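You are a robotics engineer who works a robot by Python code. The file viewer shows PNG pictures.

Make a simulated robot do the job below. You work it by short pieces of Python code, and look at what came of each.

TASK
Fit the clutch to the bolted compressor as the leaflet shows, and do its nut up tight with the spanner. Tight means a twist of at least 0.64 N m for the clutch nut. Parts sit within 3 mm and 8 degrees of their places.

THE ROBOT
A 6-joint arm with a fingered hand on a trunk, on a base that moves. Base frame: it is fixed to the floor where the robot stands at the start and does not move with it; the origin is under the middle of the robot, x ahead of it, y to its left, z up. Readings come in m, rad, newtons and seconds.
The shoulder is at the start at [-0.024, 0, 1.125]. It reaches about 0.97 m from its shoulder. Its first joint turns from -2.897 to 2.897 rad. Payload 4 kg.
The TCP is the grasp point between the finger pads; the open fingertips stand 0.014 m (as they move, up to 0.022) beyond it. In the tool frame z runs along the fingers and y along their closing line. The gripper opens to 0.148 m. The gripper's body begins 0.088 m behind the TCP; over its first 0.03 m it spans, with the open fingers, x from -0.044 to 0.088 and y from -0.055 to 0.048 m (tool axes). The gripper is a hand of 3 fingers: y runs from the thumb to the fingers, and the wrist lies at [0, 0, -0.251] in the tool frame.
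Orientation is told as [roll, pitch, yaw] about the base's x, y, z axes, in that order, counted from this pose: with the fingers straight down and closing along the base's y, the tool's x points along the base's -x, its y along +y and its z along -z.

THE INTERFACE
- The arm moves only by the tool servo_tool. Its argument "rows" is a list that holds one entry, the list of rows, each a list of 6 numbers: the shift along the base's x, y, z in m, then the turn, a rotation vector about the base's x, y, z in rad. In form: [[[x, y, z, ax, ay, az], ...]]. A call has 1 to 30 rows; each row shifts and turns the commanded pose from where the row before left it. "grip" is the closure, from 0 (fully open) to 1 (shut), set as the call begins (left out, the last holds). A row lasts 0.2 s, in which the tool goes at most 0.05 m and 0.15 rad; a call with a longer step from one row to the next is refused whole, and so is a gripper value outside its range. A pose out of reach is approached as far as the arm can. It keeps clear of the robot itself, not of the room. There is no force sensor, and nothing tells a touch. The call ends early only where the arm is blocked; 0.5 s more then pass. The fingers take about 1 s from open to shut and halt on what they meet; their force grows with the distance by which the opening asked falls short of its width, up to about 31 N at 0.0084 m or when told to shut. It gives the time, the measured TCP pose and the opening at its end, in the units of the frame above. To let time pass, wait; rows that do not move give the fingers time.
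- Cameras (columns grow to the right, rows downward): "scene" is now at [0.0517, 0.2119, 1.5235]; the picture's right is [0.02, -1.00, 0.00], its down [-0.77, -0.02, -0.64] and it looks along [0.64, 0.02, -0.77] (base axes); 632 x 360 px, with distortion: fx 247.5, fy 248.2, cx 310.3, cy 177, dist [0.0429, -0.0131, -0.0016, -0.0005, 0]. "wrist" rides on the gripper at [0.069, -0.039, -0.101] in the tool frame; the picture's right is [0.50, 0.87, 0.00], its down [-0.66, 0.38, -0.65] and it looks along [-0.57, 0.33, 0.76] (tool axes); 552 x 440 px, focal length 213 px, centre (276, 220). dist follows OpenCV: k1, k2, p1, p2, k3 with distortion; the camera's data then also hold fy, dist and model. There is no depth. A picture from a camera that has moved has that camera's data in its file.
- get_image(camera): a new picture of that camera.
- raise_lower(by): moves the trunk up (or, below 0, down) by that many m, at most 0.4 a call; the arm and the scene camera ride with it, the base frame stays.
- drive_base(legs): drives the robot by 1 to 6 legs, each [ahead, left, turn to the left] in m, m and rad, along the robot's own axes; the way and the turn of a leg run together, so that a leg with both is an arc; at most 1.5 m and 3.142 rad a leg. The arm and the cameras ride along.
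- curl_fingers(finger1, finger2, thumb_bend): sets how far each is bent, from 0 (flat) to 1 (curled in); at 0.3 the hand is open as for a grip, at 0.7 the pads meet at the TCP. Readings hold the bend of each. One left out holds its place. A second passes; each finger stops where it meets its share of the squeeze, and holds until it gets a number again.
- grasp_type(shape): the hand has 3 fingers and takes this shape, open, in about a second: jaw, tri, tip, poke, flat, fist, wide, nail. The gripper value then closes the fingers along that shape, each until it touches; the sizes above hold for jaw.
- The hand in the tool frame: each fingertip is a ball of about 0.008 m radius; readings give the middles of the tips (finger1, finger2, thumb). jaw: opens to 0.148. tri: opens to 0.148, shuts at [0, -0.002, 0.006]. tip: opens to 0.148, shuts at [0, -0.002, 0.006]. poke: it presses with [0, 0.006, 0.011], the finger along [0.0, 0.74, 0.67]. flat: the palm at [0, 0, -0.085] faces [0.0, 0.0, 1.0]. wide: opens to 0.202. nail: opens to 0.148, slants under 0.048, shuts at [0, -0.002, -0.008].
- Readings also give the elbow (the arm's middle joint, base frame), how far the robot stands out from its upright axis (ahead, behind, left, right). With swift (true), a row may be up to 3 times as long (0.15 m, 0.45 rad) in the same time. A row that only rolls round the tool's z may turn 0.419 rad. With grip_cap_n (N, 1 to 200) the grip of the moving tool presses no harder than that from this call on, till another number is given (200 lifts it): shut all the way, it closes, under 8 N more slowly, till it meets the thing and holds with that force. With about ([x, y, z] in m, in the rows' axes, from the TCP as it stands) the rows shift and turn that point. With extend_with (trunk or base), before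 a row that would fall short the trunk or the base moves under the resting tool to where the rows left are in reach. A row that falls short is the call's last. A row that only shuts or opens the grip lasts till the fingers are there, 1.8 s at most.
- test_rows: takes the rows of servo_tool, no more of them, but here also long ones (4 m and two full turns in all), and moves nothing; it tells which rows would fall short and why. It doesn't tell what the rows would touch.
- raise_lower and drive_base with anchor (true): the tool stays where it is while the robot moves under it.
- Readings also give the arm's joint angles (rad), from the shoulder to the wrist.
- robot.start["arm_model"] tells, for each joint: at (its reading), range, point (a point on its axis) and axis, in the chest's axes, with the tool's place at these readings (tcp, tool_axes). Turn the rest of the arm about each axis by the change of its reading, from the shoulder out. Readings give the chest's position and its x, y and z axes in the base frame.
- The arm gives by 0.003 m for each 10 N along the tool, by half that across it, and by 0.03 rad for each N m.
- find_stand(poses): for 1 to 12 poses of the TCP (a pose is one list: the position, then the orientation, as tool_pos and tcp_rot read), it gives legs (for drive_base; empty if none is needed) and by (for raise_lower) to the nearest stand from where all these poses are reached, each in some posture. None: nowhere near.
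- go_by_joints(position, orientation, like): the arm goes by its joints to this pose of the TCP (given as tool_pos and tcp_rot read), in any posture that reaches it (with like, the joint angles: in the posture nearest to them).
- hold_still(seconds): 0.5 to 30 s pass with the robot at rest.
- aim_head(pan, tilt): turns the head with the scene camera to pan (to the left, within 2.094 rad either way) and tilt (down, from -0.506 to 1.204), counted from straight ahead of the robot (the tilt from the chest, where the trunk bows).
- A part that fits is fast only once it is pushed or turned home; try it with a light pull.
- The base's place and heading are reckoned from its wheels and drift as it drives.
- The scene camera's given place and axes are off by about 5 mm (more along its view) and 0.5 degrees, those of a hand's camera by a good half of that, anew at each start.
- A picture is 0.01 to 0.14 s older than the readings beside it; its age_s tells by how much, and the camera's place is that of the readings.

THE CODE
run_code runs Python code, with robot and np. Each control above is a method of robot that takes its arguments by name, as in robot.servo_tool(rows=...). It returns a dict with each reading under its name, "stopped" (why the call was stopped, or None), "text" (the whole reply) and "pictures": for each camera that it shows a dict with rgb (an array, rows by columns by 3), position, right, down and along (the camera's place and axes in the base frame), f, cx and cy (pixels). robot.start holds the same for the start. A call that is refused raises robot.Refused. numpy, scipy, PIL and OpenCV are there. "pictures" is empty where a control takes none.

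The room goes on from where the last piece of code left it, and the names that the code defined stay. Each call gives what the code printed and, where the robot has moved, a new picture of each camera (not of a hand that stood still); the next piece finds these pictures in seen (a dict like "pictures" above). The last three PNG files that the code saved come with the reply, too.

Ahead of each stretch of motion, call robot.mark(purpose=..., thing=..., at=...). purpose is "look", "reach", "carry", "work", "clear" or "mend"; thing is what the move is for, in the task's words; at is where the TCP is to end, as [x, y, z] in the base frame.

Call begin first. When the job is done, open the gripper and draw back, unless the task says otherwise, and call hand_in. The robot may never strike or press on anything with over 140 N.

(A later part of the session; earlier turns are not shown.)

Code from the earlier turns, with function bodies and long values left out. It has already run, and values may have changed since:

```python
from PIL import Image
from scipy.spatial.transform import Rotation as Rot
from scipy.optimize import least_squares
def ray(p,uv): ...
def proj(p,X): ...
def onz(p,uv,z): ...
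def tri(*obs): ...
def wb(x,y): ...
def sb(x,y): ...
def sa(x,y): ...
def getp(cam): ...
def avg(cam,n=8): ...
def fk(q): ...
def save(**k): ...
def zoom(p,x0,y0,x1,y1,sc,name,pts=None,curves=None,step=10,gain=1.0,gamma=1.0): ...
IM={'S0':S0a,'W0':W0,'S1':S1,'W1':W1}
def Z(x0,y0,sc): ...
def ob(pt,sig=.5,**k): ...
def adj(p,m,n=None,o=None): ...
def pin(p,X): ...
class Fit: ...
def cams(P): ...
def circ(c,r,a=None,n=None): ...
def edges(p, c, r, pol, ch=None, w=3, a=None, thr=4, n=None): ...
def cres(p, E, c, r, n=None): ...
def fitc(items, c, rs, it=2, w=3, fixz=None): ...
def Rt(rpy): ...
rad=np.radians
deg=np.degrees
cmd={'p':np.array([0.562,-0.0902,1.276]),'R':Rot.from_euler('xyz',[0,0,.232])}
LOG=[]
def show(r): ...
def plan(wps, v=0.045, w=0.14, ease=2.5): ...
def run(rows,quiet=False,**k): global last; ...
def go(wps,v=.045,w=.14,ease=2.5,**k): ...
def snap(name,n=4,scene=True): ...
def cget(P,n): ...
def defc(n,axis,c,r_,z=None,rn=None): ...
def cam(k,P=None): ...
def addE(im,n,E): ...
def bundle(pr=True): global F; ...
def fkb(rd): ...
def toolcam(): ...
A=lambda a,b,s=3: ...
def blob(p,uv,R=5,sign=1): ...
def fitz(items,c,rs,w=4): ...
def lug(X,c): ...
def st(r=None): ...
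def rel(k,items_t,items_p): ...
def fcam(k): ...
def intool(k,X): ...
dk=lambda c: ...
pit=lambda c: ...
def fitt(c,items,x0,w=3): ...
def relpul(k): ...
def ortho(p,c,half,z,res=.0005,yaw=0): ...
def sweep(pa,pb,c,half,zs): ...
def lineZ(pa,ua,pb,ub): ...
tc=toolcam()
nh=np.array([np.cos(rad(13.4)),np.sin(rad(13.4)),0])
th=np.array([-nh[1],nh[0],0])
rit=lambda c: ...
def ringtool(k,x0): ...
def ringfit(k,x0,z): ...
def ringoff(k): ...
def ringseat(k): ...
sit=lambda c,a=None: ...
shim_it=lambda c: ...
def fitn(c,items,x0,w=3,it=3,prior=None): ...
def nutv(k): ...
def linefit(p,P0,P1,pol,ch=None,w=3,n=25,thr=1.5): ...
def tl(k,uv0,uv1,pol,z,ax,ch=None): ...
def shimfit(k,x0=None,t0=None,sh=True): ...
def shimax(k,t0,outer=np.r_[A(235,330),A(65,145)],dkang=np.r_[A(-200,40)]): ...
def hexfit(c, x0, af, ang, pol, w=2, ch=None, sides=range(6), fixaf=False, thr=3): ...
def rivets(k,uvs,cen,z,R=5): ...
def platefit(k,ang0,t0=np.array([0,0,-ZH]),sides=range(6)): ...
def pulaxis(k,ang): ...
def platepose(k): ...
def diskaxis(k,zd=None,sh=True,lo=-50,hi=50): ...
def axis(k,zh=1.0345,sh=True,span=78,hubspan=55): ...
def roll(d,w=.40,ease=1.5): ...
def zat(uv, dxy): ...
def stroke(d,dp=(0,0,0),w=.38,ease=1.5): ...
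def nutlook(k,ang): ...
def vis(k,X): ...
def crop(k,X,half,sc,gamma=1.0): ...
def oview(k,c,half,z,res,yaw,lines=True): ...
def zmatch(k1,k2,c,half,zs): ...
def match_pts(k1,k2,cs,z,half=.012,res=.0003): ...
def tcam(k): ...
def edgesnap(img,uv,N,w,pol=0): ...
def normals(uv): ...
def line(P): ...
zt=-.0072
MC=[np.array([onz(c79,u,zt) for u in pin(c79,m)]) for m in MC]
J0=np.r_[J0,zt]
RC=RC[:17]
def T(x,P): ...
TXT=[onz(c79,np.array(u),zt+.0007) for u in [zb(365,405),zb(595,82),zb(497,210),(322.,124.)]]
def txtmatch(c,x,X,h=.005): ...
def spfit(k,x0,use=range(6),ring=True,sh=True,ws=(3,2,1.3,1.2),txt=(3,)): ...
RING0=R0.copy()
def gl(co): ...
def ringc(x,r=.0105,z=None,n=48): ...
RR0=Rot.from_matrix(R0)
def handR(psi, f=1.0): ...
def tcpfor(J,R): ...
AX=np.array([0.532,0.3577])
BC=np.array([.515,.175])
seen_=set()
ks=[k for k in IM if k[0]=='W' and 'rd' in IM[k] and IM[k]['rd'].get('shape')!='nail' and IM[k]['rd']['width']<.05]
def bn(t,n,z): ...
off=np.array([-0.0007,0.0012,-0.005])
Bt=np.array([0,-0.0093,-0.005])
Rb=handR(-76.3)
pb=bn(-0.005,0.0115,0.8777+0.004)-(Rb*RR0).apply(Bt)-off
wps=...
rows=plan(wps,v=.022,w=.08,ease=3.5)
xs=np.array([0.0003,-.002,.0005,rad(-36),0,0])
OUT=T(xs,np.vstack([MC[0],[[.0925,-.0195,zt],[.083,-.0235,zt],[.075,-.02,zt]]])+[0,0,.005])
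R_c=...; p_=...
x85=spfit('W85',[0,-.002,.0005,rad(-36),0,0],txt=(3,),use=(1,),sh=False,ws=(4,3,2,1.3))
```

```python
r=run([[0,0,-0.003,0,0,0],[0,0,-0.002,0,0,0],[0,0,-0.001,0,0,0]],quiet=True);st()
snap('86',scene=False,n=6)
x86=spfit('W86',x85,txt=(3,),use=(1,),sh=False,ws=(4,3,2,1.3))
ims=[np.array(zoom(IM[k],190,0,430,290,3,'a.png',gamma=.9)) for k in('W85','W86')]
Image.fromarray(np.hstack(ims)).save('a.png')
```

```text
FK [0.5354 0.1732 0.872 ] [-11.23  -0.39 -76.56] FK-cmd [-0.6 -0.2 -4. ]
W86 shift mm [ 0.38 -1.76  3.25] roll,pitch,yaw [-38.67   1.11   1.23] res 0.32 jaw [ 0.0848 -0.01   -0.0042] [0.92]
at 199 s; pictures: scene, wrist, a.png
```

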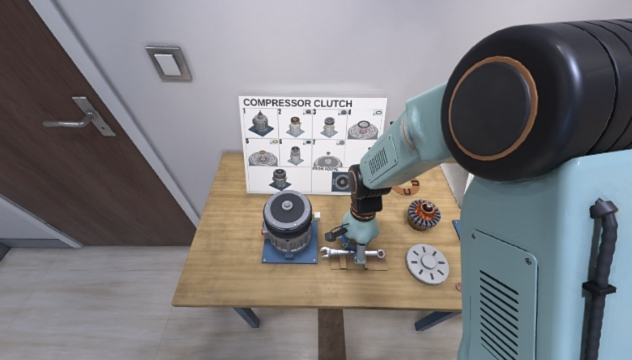

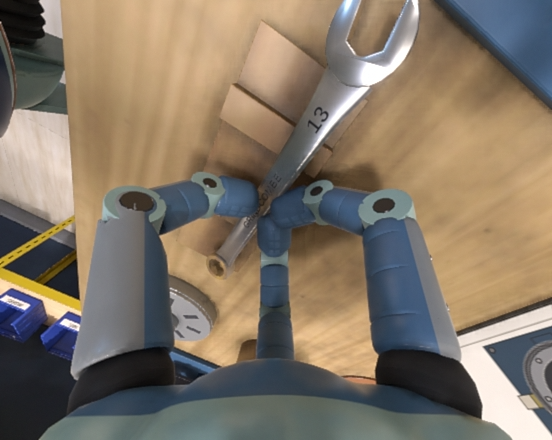

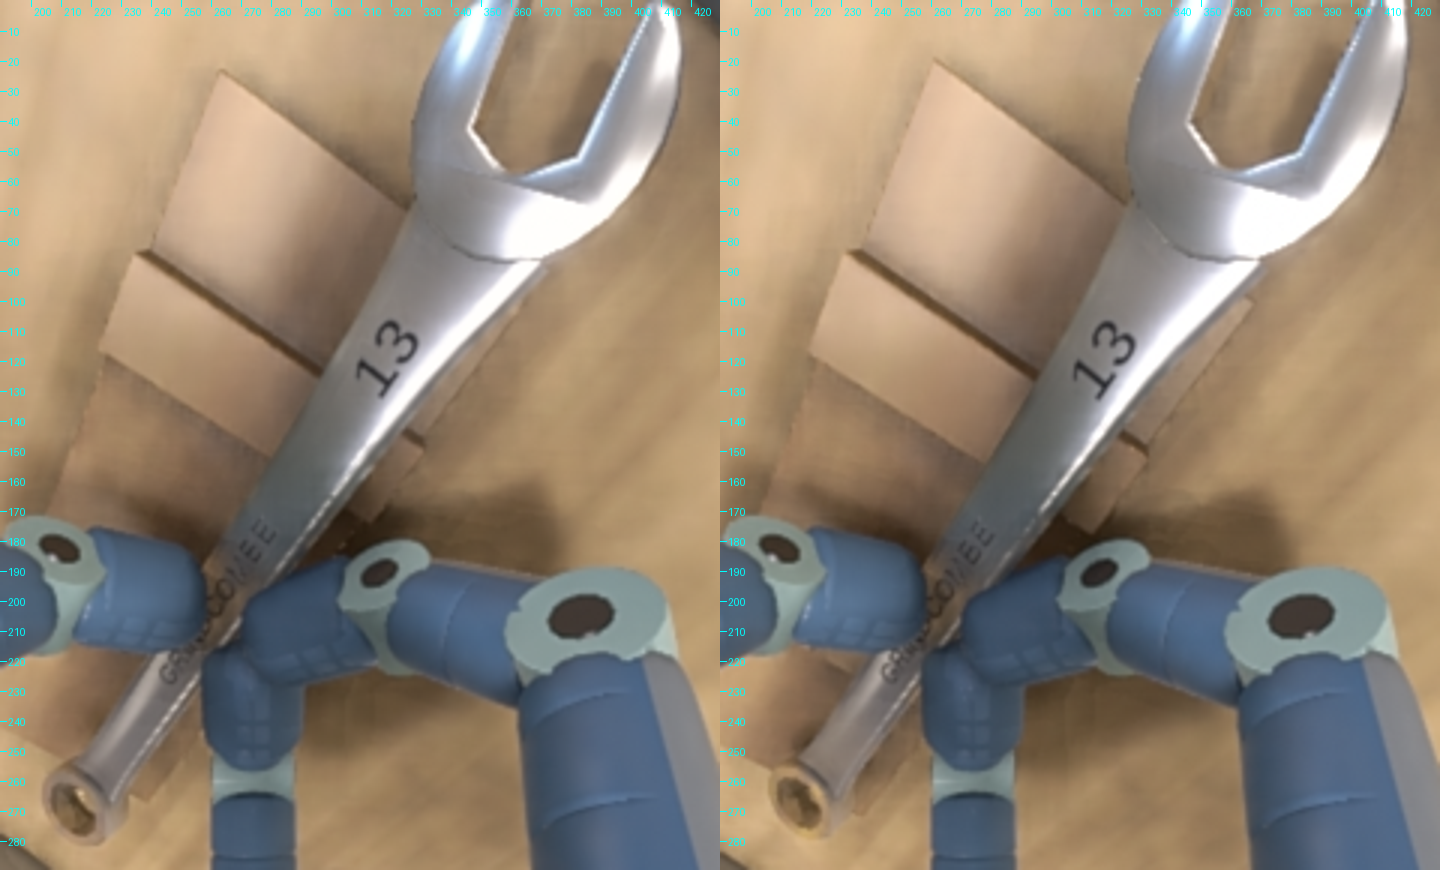

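```python
r=run([[0]*6],grip=0.85);st()
snap('87',scene=False,n=4)
Image.fromarray(np.hstack([oview('W87',BC,.11,z_,.00025,103.4)[:,240:640] for z_ in(.8734,.878)])).save('a.png')
```

```text
t 200.0 pos [0.5345, 0.1725, 0.8716] rot [-0.195, -0.006, -1.336] w 0.0232 stopped None
  cmd [0.536  0.1734 0.876 ] yaw [-11.    -0.6  -76.74] err mm [-1.5 -0.9 -4.4] mrad [4. 4. 3.]
  bend [0.7, 0.69, 0.57] tips [[0.0167, 0.0088, -0.0077], [-0.0179, 0.0096, -0.0078], [0.0004, -0.0184, -0.0078]] 
  q [-0.218, 0.452, 0.0, 2.133, 0.01, 0.62, 0.208] chest [0.1793, -0.0006, 1.1287]
  FK [0.5352 0.1736 0.872 ] [-11.21  -0.44 -76.46] FK-cmd [-0.8  0.2 -4. ]
at 200 s; pictures: scene, wrist, a.png
```

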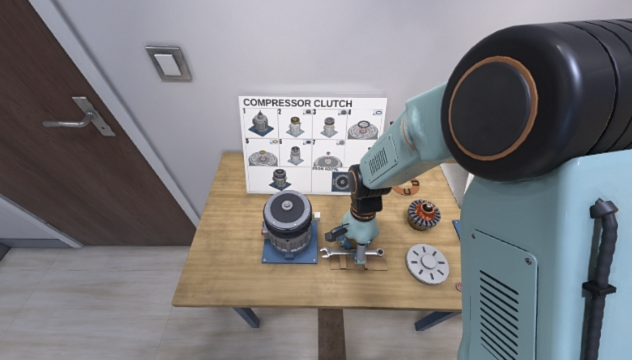

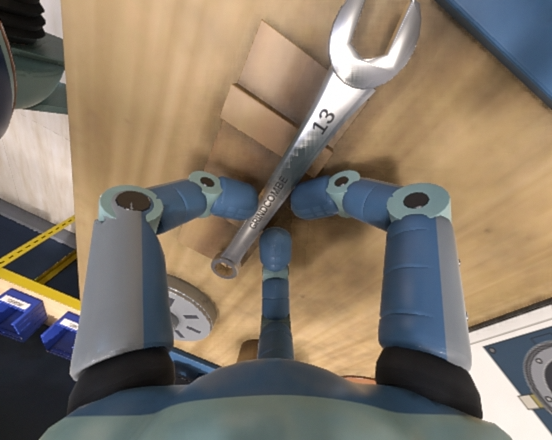

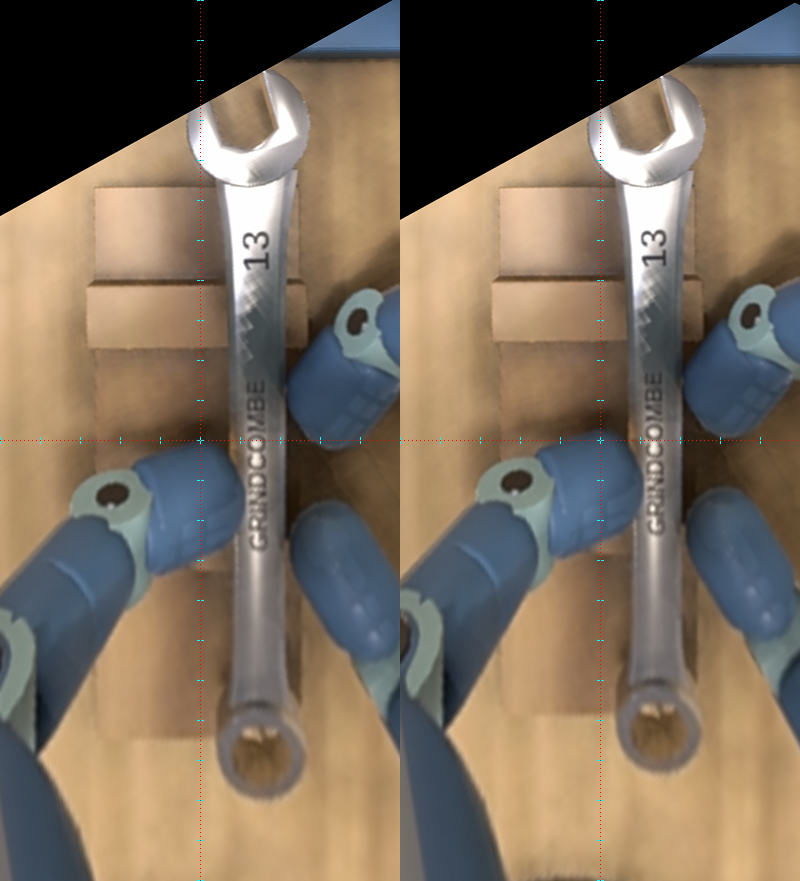

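```python
off=np.array([-0.0008,0.0004,-0.0044])
pg=bn(-0.002,0.0135+0.008,0.900)-off
robot.mark(purpose='mend',thing='spanner',at=[float(v) for v in (pg+off).round(4)])
p0=cmd['p']
r=go([(p0+[-0.002,-0.0004,0.008],handR(-76.2,.85)),(pg,-75.8)],v=.012,w=.06,ease=1.5,grip=0.78,quiet=True);st()
r=robot.curl_fingers(finger1=0.635,finger2=0.635,thumb_bend=0.58);last=r;show(r);st();print(r['shape'])
snap('88',scene=False,n=6)
Image.fromarray(np.hstack([oview('W88',BC,.11,z_,.00025,103.4)[:,240:640] for z_ in(.875,.879,.893)])).save('a.png')
```

```text
FK [0.5351 0.1786 0.9   ] [ -0.22   0.04 -75.42] FK-cmd [-2.1  0.9 -4.4]
t 202.5 pos [0.5341, 0.1776, 0.9009] rot [-0.004, 0.0, -1.316] w 0.0179 stopped None
  cmd [0.5372 0.1776 0.9044] yaw [  0.    0.  -75.8] err mm [-3.1 -0.  -3.5] mrad [-1.  4.  7.]
  bend [0.69, 0.69, 0.58] tips [[0.0157, 0.0087, -0.0054], [-0.0159, 0.0092, -0.0053], [0.0002, -0.0191, -0.0072]] 
  q [-0.253, 0.304, 0.0, 2.278, -0.075, 0.438, 0.3] chest [0.1793, -0.0006, 1.1287]
  FK [0.5351 0.1776 0.9   ] [ -0.34  -0.01 -75.54] FK-cmd [-2.1 -0.  -4.4]
fingers
at 202 s; pictures: scene, wrist, a.png
```

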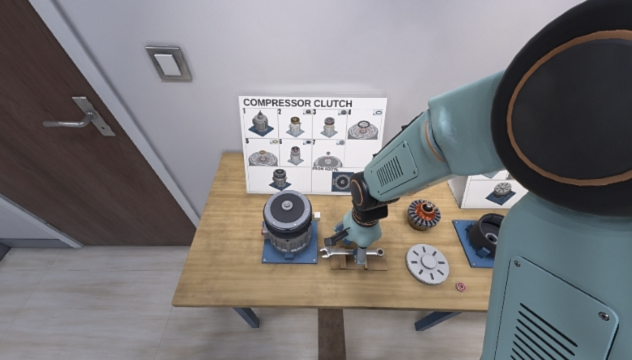

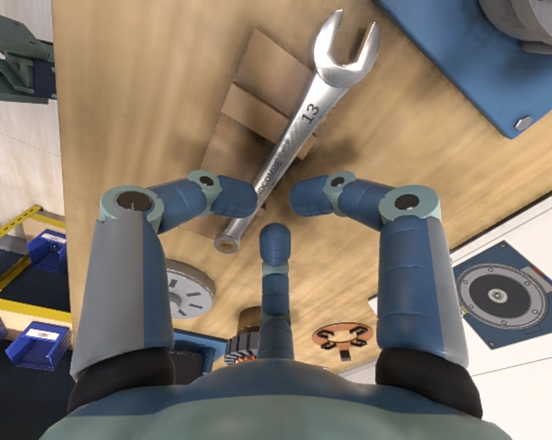

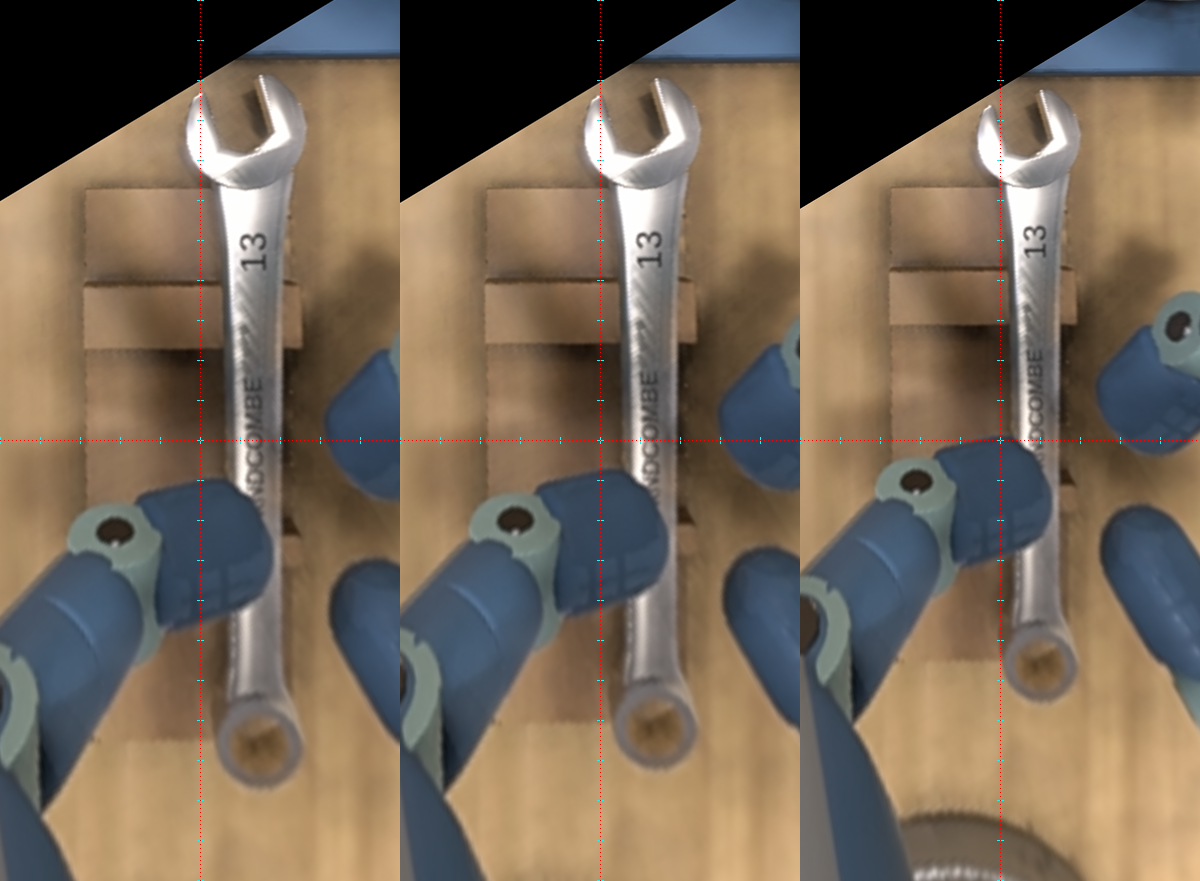

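```python
r=robot.hold_still(seconds=0.6);last=r;show(r);print(r['text'])
```

```text
t 203.1 pos [0.5341, 0.1776, 0.9009] rot [-0.004, 0.0, -1.316] w 0.0157 stopped None
  cmd [0.5372 0.1776 0.9044] yaw [  0.    0.  -75.8] err mm [-3.1 -0.  -3.5] mrad [-1.  4.  7.]
  bend [0.7, 0.7, 0.57] tips [[0.0139, 0.0072, -0.0033], [-0.0122, 0.0067, -0.0034], [-0.0002, -0.021, -0.0059]] 
  q [-0.253, 0.304, 0.0, 2.278, -0.075, 0.438, 0.3] chest [0.1793, -0.0006, 1.1287]
t: 203.1
tool_pos: [0.5341, 0.1776, 0.9009]
tcp_rot: [-0.004, 0.0, -1.316]
width: 0.0157
shape: fingers
bend: [0.7, 0.7, 0.57]
fingertips: [[0.0139, 0.0072, -0.0033], [-0.0122, 0.0067, -0.0034], [-0.0002, -0.021, -0.0059]]
joint angles: [-0.253, 0.304, 0.0, 2.278, -0.075, 0.438, 0.3]
elbow: [0.3821, 0.0872, 1.4496]
trunk travel left (down, up): [-0.275, 0.042]
robot x, y, heading: [0.2335, 0.0129, 0.231]
stands out: [0.391, 0.278, 0.333, 0.26]
chest position: [0.1793, -0.0006, 1.1287]
chest axes: [[0.9643, 0.2292, -0.1322], [-0.2313, 0.9729, 0.0], [0.1286, 0.0306, 0.9912]]
head pan, tilt: [0.024, 0.871]
at 203 s; pictures: scene, wrist
```

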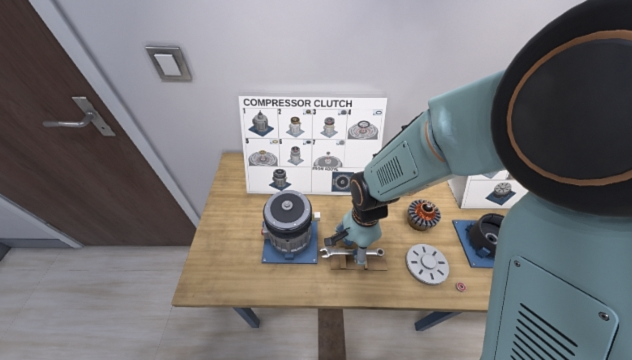

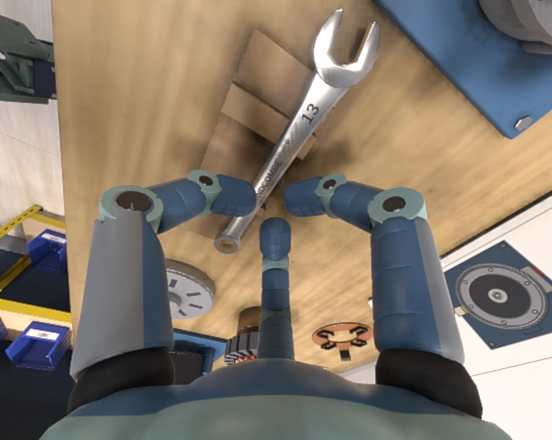

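```python
r=run([[0]*6]*3,grip_cap_n=22);st();print(r['shape'])
```

```text
t 204.2 pos [0.5341, 0.1776, 0.9009] rot [-0.004, 0.0, -1.316] w 0.0274 stopped None
  cmd [0.5372 0.1776 0.9044] yaw [  0.    0.  -75.8] err mm [-3.1 -0.  -3.5] mrad [-1.  4.  7.]
  bend [0.63, 0.63, 0.56] tips [[0.0175, 0.0097, 0.006], [-0.0178, 0.0116, 0.0063], [0.0003, -0.0278, 0.003]] 
  q [-0.253, 0.304, 0.0, 2.278, -0.075, 0.438, 0.3] chest [0.1793, -0.0006, 1.1287]
  FK [0.5351 0.1776 0.9   ] [ -0.34  -0.01 -75.54] FK-cmd [-2.1 -0.  -4.4]
fingers
at 204 s; pictures: scene, wrist
```

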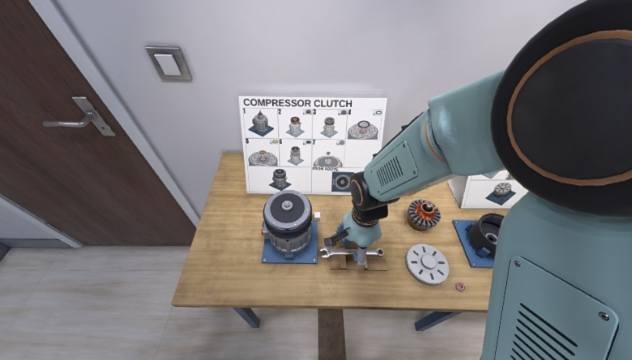

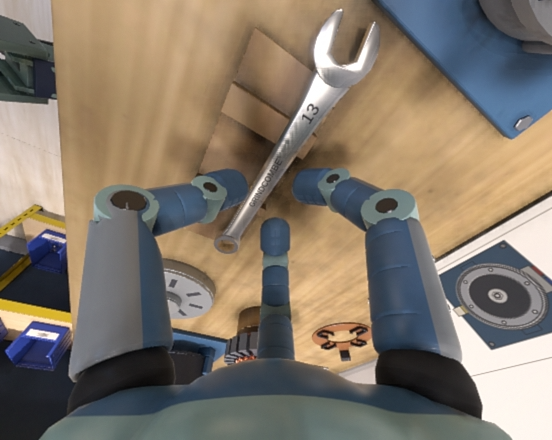

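```python
snap('89',scene=False,n=8)
def onplane(c,uv,nrm,d0):
    a_=np.array(c['position']);b_=onz(c,np.array(uv,float),0.0)-a_
    return a_+b_*(d0-nrm@a_)/(nrm@b_)
u1=np.array([np.cos(rad(30)),np.sin(rad(30)),0]);n1=np.array([np.sin(rad(30)),-np.cos(rad(30)),0])
for nm,uvs in(('nail',[(322,191),(385,206)]),('jaw',[(334,178),(388,205)])):
    for uv_ in uvs:
        X=onplane(tc,uv_,n1,.0095);print(nm,round(X@u1,4),round(X[2],4))
Image.fromarray(np.hstack([oview('W89',BC,.11,z_,.00025,103.4)[:,240:640] for z_ in(.875,.879,.894)])).save('a.png')
zoom(IM['W89'],180,130,380,290,6,'b.png',gamma=.8,curves=[pin(tc,np.array(last['fingertips']))])
```

```text
nail 0.0311 -0.0186
nail 0.0502 -0.0426
jaw 0.0381 -0.0129
jaw 0.0511 -0.0427
at 204 s; pictures: a.png, b.png
```

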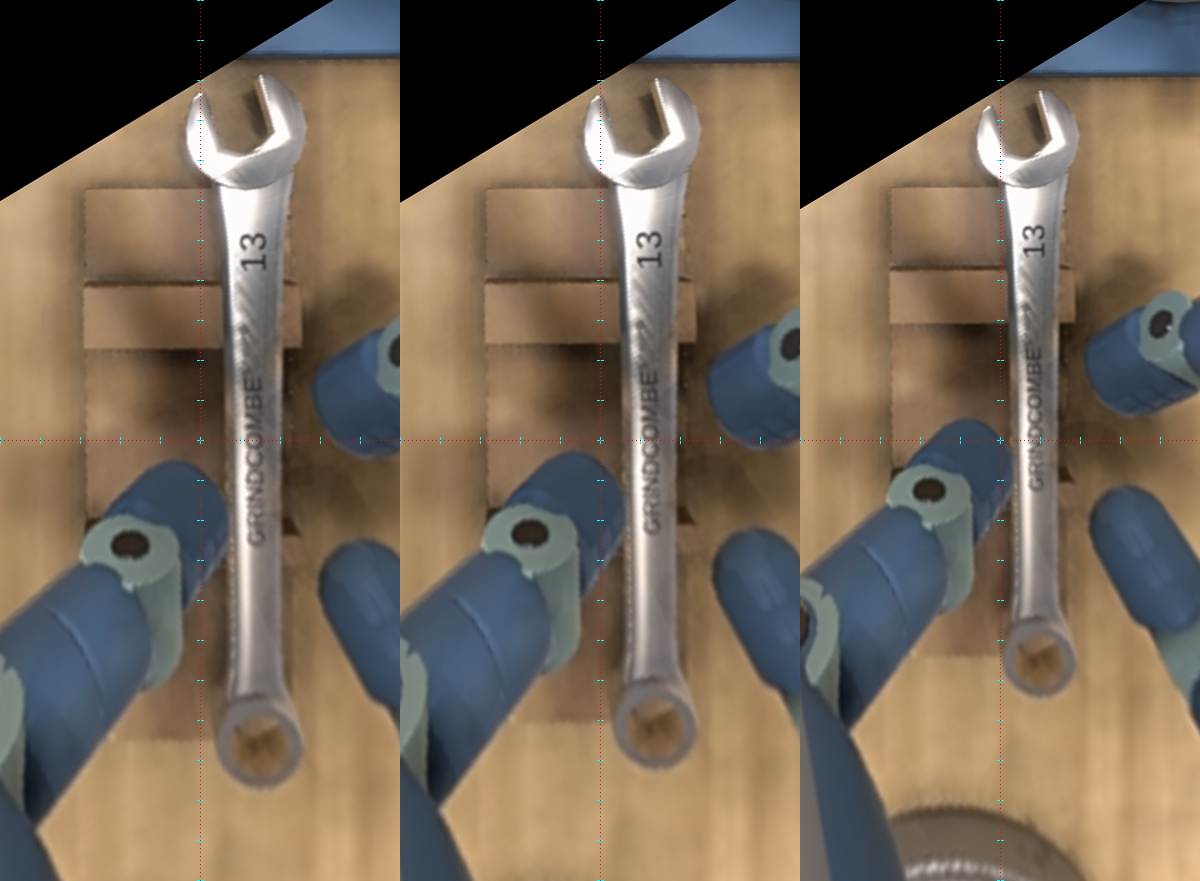

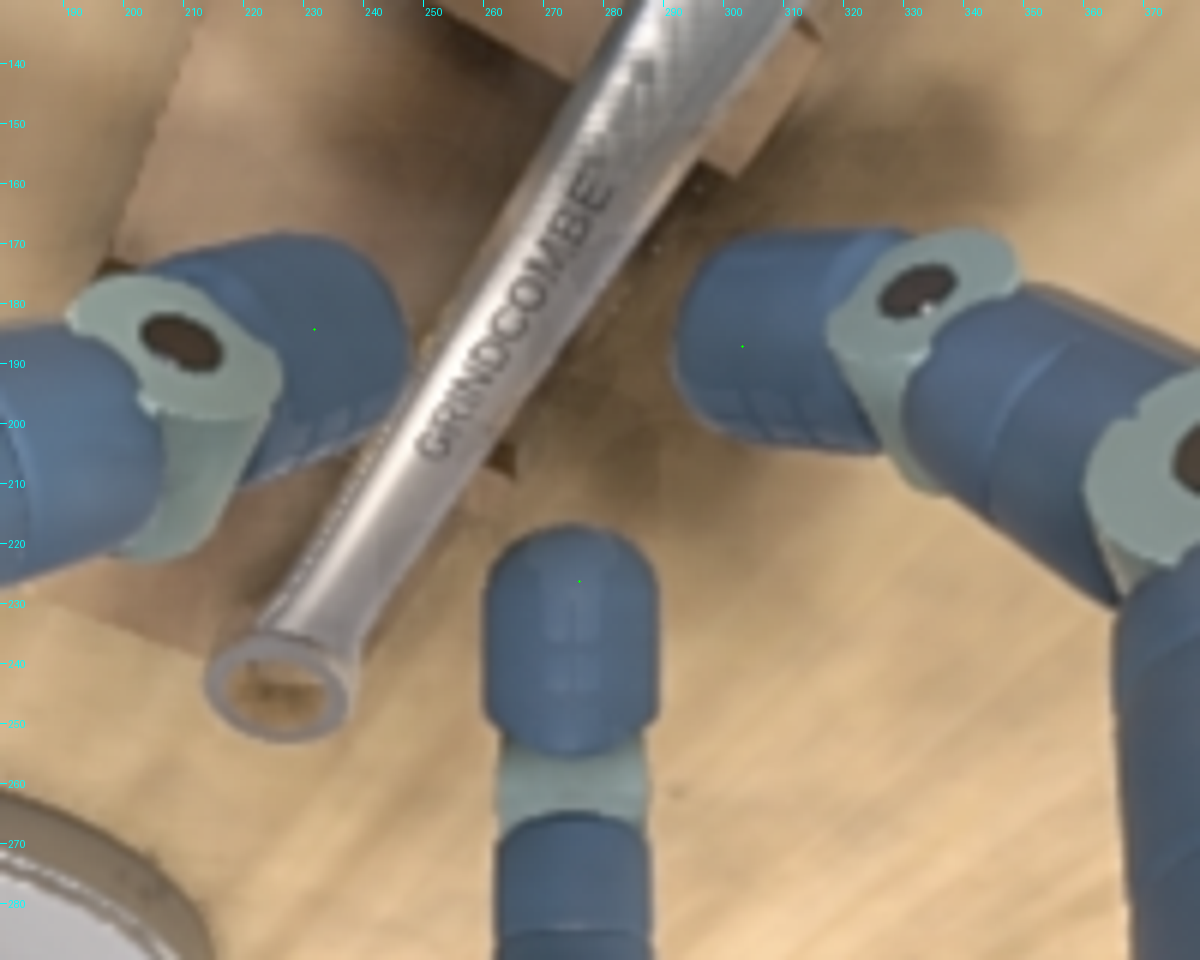

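```python
k='W89';c_=tcam(k)
def b2t(k,X): return intool(k,np.array(X))
Jb=bn(0.0775,0.011,0.8795);Rb_=bn(-0.0715,0.015,0.8815)
Jq=b2t(k,Jb);Rq=b2t(k,Rb_);print(Jq,Rq)
yw=np.arctan2(*(Jq-Rq)[[1,0]])-np.arctan2(*(J0-RING0)[[1,0]])
x0=np.r_[0,0,0,0,0,yw];x0[:3]=Jq-T(x0,J0)[0]
def spfit2(k,x0,use=(0,1,2,3),txt=(0,1,2,3),ws=(3,2,1.3,1.2),fix=None,ring=True,box=((300,0,420,120),(190,150,310,270))):
    c=tcam(k);x=np.array(x0,float);chs=[MC[i] for i in use]+([RC] if ring else [])
    for w in ws:
        D=[]
        for m in chs:
            uv=pin(c,T(x,m));N=normals(uv);u2,ok=edgesnap(c['rgbf'],uv,N,w);D.append((m[ok],u2[ok],N[ok]))
        TX=[(TXT[i],)+txtmatch(c,x,TXT[i]) for i in txt]
        def f(y):
            return np.concatenate([((pin(c,T(y,m))-u)*N).sum(1) for m,u,N in D if len(m)]+[(pin(c,T(y,X))[0]-u)*1.5 for X,u,q in TX if q>.5]+([[(y[3]-fix)*100]] if fix is not None else []))
        o=least_squares(f,x,x_scale=[1e-3]*3+[.02]*3,loss='cauchy',f_scale=.4);x=o.x
    print(k,'shift mm',(x[:3]*1e3).round(2),'roll,pitch,yaw',deg(x[3:]).round(2),'res',np.median(abs(o.fun)).round(2),'jaw',T(x,J0)[0].round(4),'grip mid',T(x,[0,-.0087,zt+.0025])[0].round(4),[round(t[2],2) for t in TX])
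    cu=[np.vstack([pin(c,T(x,m)) for m in MC]+[pin(c,ringc(x))])]
    a=zoom(IM[k],*box[0],6,'a.png',gamma=1.2,curves=cu);b=zoom(IM[k],*box[1],6,'a.png',curves=cu)
    Image.fromarray(np.hstack([np.array(a),np.array(b)])).save('a.png')
    return x
x89=spfit2(k,x0);x89=spfit2(k,x89,fix=0.)
x87=spfit2('W87',[0,.001,0,rad(-11),0,0],box=((310,0,430,120),(190,170,310,290)))
for kk,xx in(('W89',x89),('W87',x87)):
    p_,e_=fkb(IM[kk]['rd']);print(kk,p_+(Rot.from_euler('xyz',e_)*RR0).apply(T(xx,[[0,-.0087,zt+.0025],J0,RING0])))
```

```text
[ 0.0798 -0.0076  0.0205] [-0.0692 -0.0064  0.0185]
W89 shift mm [-3.57  0.6  28.94] roll,pitch,yaw [-8.51  0.7  -0.37] res 0.23 jaw [ 0.0808 -0.0092  0.0209] grip mid [-0.0036 -0.008   0.0244] [0.71, 0.76, 0.75, 0.96]
W89 shift mm [-3.57  0.57 28.86] roll,pitch,yaw [-7.9   0.76 -0.39] res 0.19 jaw [ 0.0808 -0.0093  0.0208] grip mid [-0.0036 -0.0081  0.0243] [0.72, 0.77, 0.75, 0.96]
W87 shift mm [0.74 1.34 1.75] roll,pitch,yaw [-16.5    1.13  -1.44] res 0.23 jaw [ 0.0851 -0.0103 -0.0066] grip mid [ 0.0007 -0.0072 -0.0026] [0.77, 0.89, 0.84, 0.95]
W89 [[0.5281 0.1721 0.8757]
 [0.5059 0.2535 0.8792]
 [0.5441 0.109  0.8793]]
W87 [[0.5286 0.1728 0.876 ]
 [0.5067 0.2543 0.8798]
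 [0.5448 0.1098 0.8794]]
at 204 s; pictures: a.png
```

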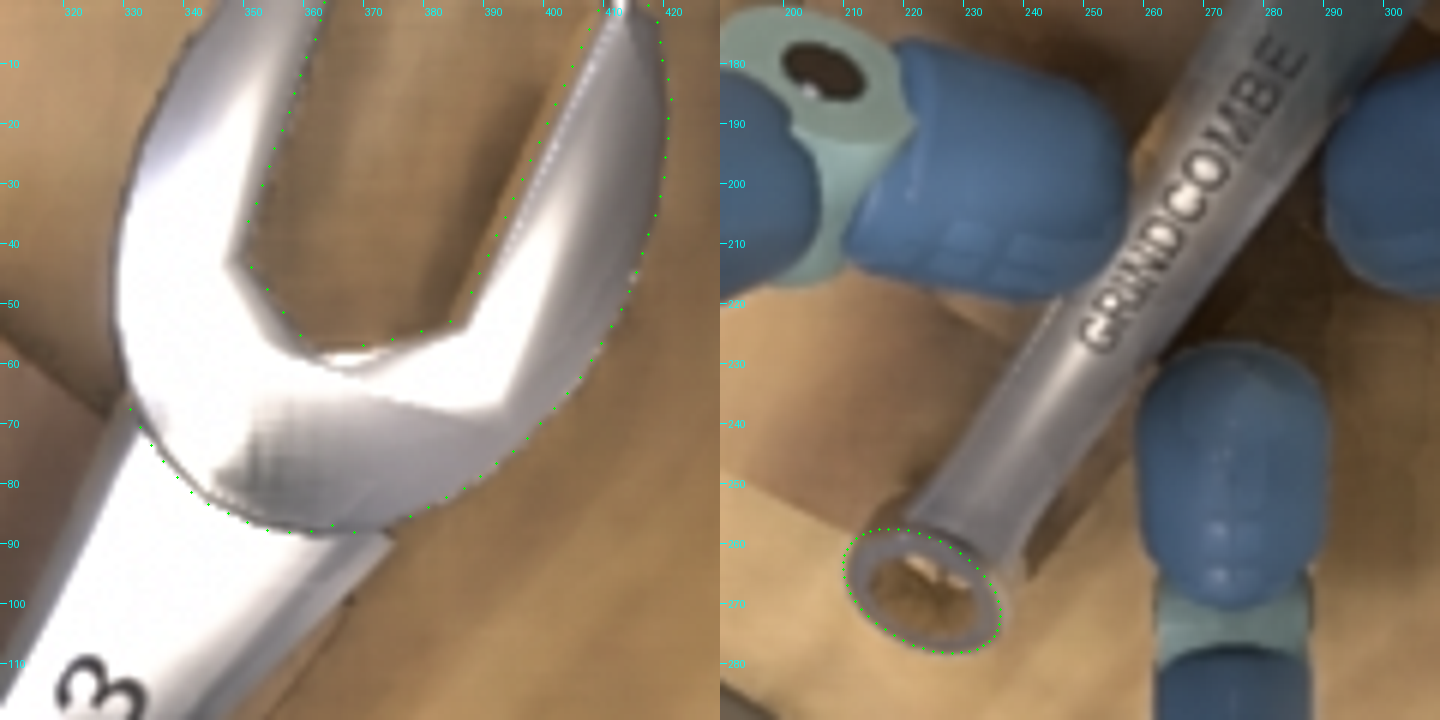

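```python
robot.mark(purpose='reach',thing='spanner',at=[0.535,0.178,0.883])
r=go([(cmd['p']+[0.0002,0.0004,-0.017],None)],v=.008,ease=1.5);st()
snap('90',scene=False,n=8)
x90=spfit2('W90',x89+[0,0,-.017,0,0,0],txt=(1,3),box=((310,0,430,120),(190,160,310,280)))
x78=spfit2('W78',[0,.003,0,rad(-6),0,0],txt=(0,1,3),box=((310,0,430,120),(190,170,310,290)))
zoom(IM['W90'],180,130,380,290,6,'b.png',gamma=.8,curves=[pin(tc,np.array(last['fingertips']))])
```

```text
t 205.5 pos [0.5338, 0.1776, 0.8844] rot [-0.004, 0.0, -1.316] w 0.031 stopped None
  cmd [0.5374 0.178  0.8874] yaw [  0.    0.  -75.8] err mm [-3.6 -0.4 -3. ] mrad [-1.  4.  7.]
  bend [0.63, 0.63, 0.57] tips [[0.0175, 0.0097, 0.006], [-0.0178, 0.0116, 0.0063], [0.0, -0.0317, 0.0054]] 
  q [-0.251, 0.349, 0.0, 2.278, -0.082, 0.393, 0.307] chest [0.1792, -0.0006, 1.1287]
  FK [0.5358 0.1779 0.8833] [ -0.33   0.01 -75.6 ] FK-cmd [-1.6 -0.2 -4.1]
W90 shift mm [-3.48  0.09 12.25] roll,pitch,yaw [-6.34  0.83 -0.39] res 0.16 jaw [ 0.0809 -0.0097  0.004 ] grip mid [-0.0035 -0.0086  0.0077] [0.82, 0.97]
W78 shift mm [-0.02  3.24 -0.98] roll,pitch,yaw [ 0.97  0.09 -0.79] res 0.1 jaw [ 0.0844 -0.0068 -0.0083] grip mid [-0.     -0.0055 -0.0057] [0.94, 0.91, 0.98]
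at 205 s; pictures: scene, wrist, a.png, b.png
```

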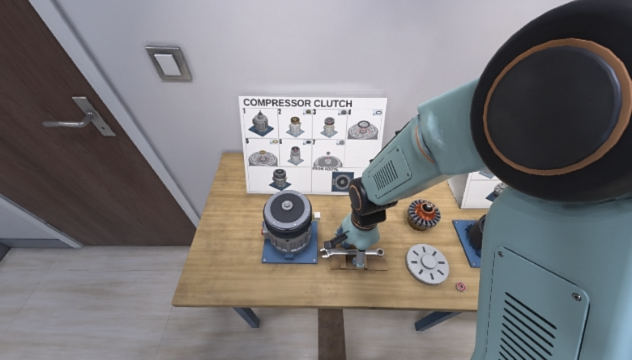

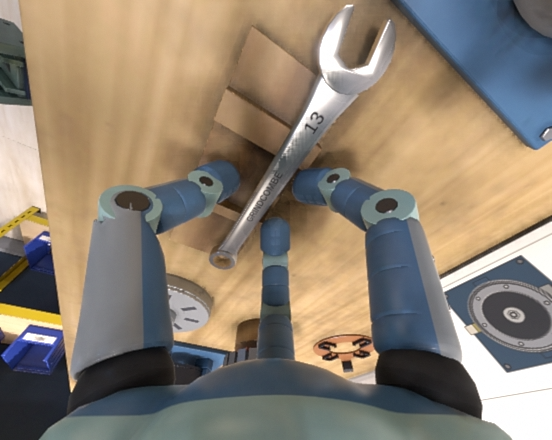

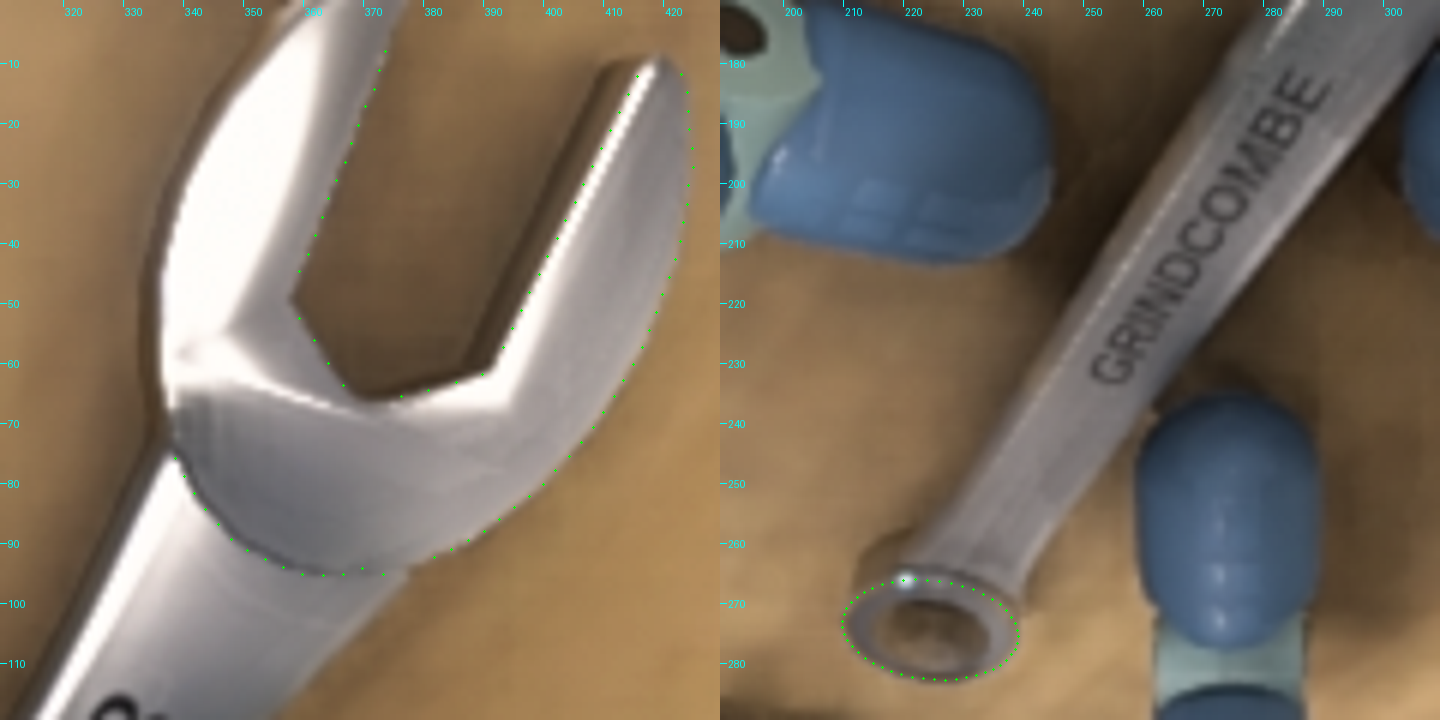

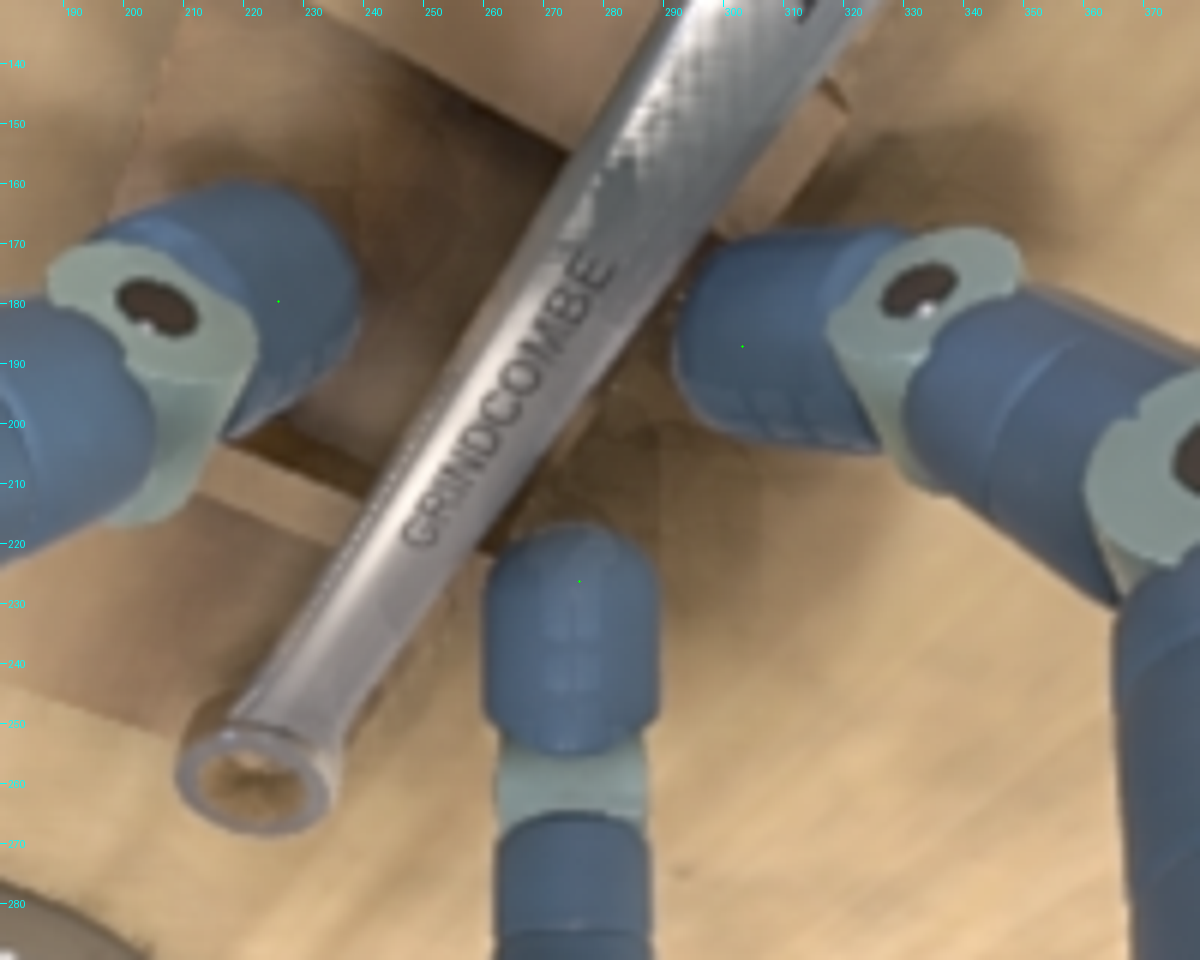

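```python
def rot_about(pt_tool,dR,dp=(0,0,0)):
    # new commanded pose after turning by dR (base frame) about a tool-frame point
    w_=(cmd['R']*RR0).apply(pt_tool);return cmd['p']+w_-dR.apply(w_)+np.array(dp),dR*cmd['R']
ax_=np.array([np.cos(rad(-75.6)),np.sin(rad(-75.6)),0])
p1,R1=rot_about([0,-.0078,.0066],Rot.from_rotvec(ax_*rad(6.3)),(0,0,-0.0002))
r=go([(p1,R1)],w=.05,ease=1.5,grip_cap_n=10,quiet=True);st()
r=robot.curl_fingers(finger1=0.7,finger2=0.7,thumb_bend=0.7);last=r;show(r);st()
snap('91',scene=False,n=8)
x91=spfit2('W91',x90+[0,0,0,rad(6),0,0],txt=(1,3),box=((310,0,430,120),(190,160,310,280)))
```

```text
FK [0.535  0.1784 0.883 ] [  5.97   0.05 -75.48] FK-cmd [-1.6  0.6 -5. ]
t 207.8 pos [0.5343, 0.177, 0.8844] rot [0.108, 0.001, -1.319] w 0.0138 stopped None
  cmd [0.5366 0.1778 0.888 ] yaw [  6.3    0.02 -75.8 ] err mm [-2.3 -0.8 -3.6] mrad [0. 2. 4.]
  bend [0.68, 0.68, 0.67] tips [[0.0103, 0.0062, 0.006], [-0.01, 0.0064, 0.0075], [0.0001, -0.0209, 0.0089]] 
  q [-0.272, 0.311, 0.0, 2.37, -0.269, 0.234, 0.51] chest [0.1791, -0.0006, 1.1287]
  FK [0.5348 0.1782 0.8842] [  6.31   0.06 -75.67] FK-cmd [-1.8  0.4 -3.8]
W91 shift mm [-3.68 -0.18 12.04] roll,pitch,yaw [ 4.93  0.73 -0.32] res 0.09 jaw [ 0.0807 -0.0094  0.0037] grip mid [-0.0037 -0.0089  0.0072] [0.9, 0.98]
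at 208 s; pictures: scene, wrist, a.png
```

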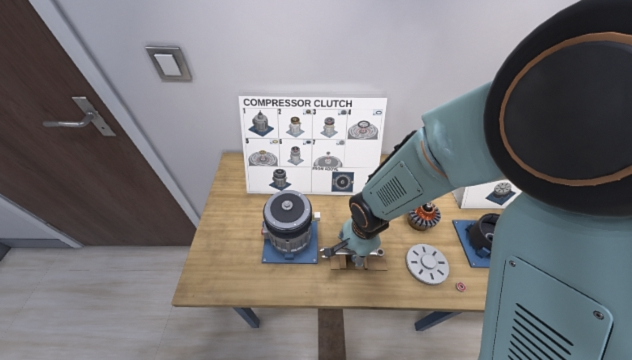

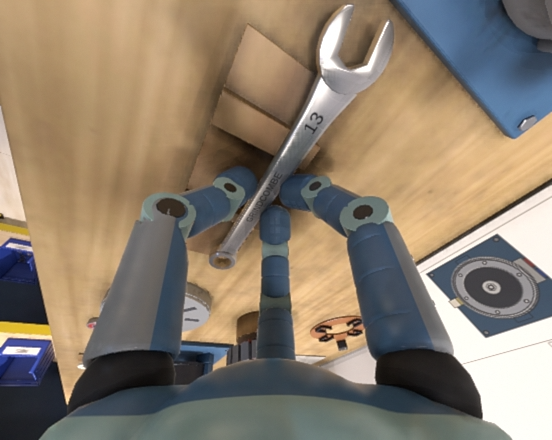

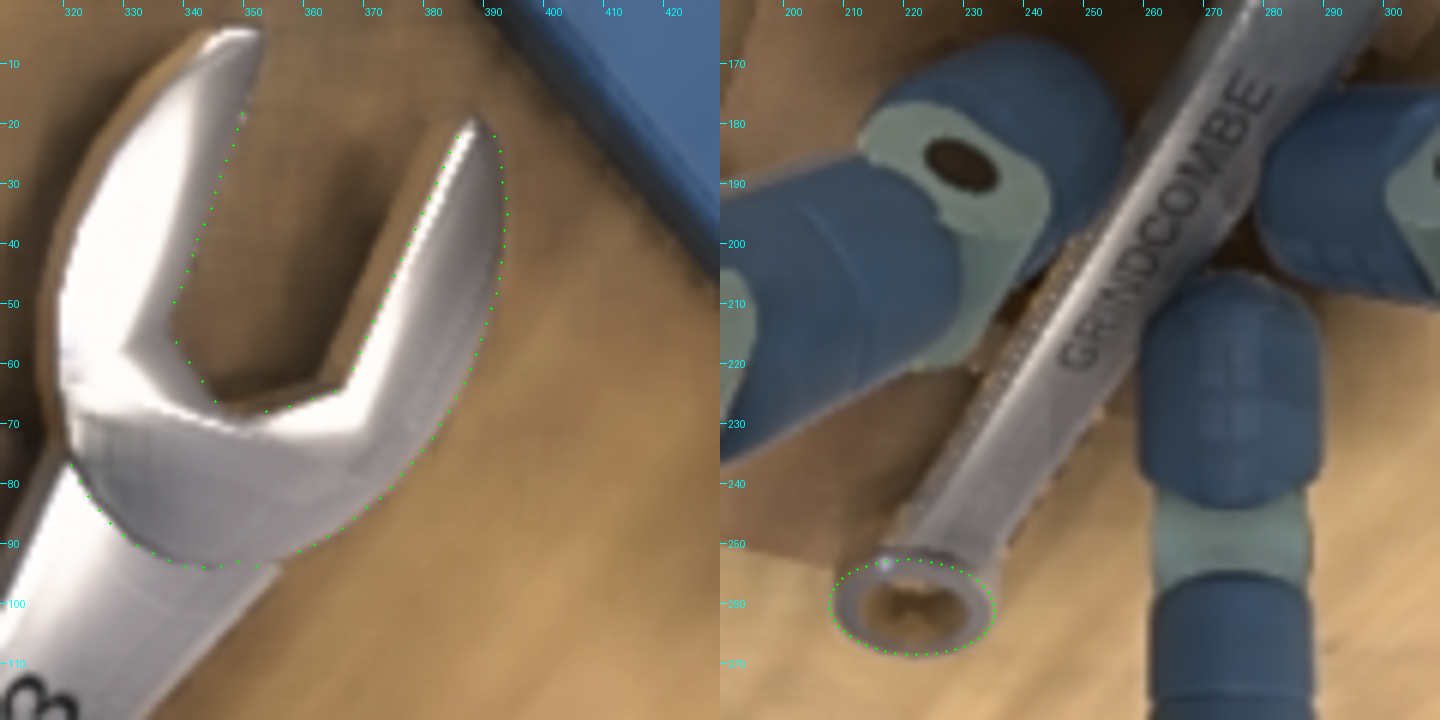

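```python
robot.mark(purpose='carry',thing='spanner',at=[0.535,0.177,0.897])
r=run([[0]*6]*2+[[0,0,0.003,0,0,0],[0,-0.0005,0.005,0,0,0],[0,-0.0005,0.005,0,0,0]]);st()
snap('92',scene=False,n=8)
x92=spfit2('W92',x91,txt=(1,3),box=((300,0,420,120),(190,160,310,280)))
```

```text
t 209.3 pos [0.5351, 0.1758, 0.8961] rot [0.111, 0.003, -1.319] w 0.0026 stopped None
  cmd [0.5366 0.1768 0.901 ] yaw [  6.3    0.02 -75.8 ] err mm [-1.5 -1.  -4.9] mrad [ 3. -0.  4.]
  bend [0.7, 0.7, 0.68] tips [[0.0066, 0.003, 0.0056], [-0.0075, 0.0029, 0.0057], [-0.0001, -0.0128, 0.0068]] 
  q [-0.269, 0.276, 0.0, 2.37, -0.237, 0.265, 0.473] chest [0.1794, -0.0005, 1.1287]
  FK [0.536  0.177  0.8961] [  6.46   0.06 -75.62] FK-cmd [-0.7  0.1 -4.9]
W92 shift mm [-3.68 -2.74  5.91] roll,pitch,yaw [33.45  2.39 -1.83] res 0.25 jaw [ 0.0805 -0.0129 -0.0053] grip mid [-0.0037 -0.0114  0.0005] [0.22, 0.28]
at 209 s; pictures: scene, wrist, a.png
```

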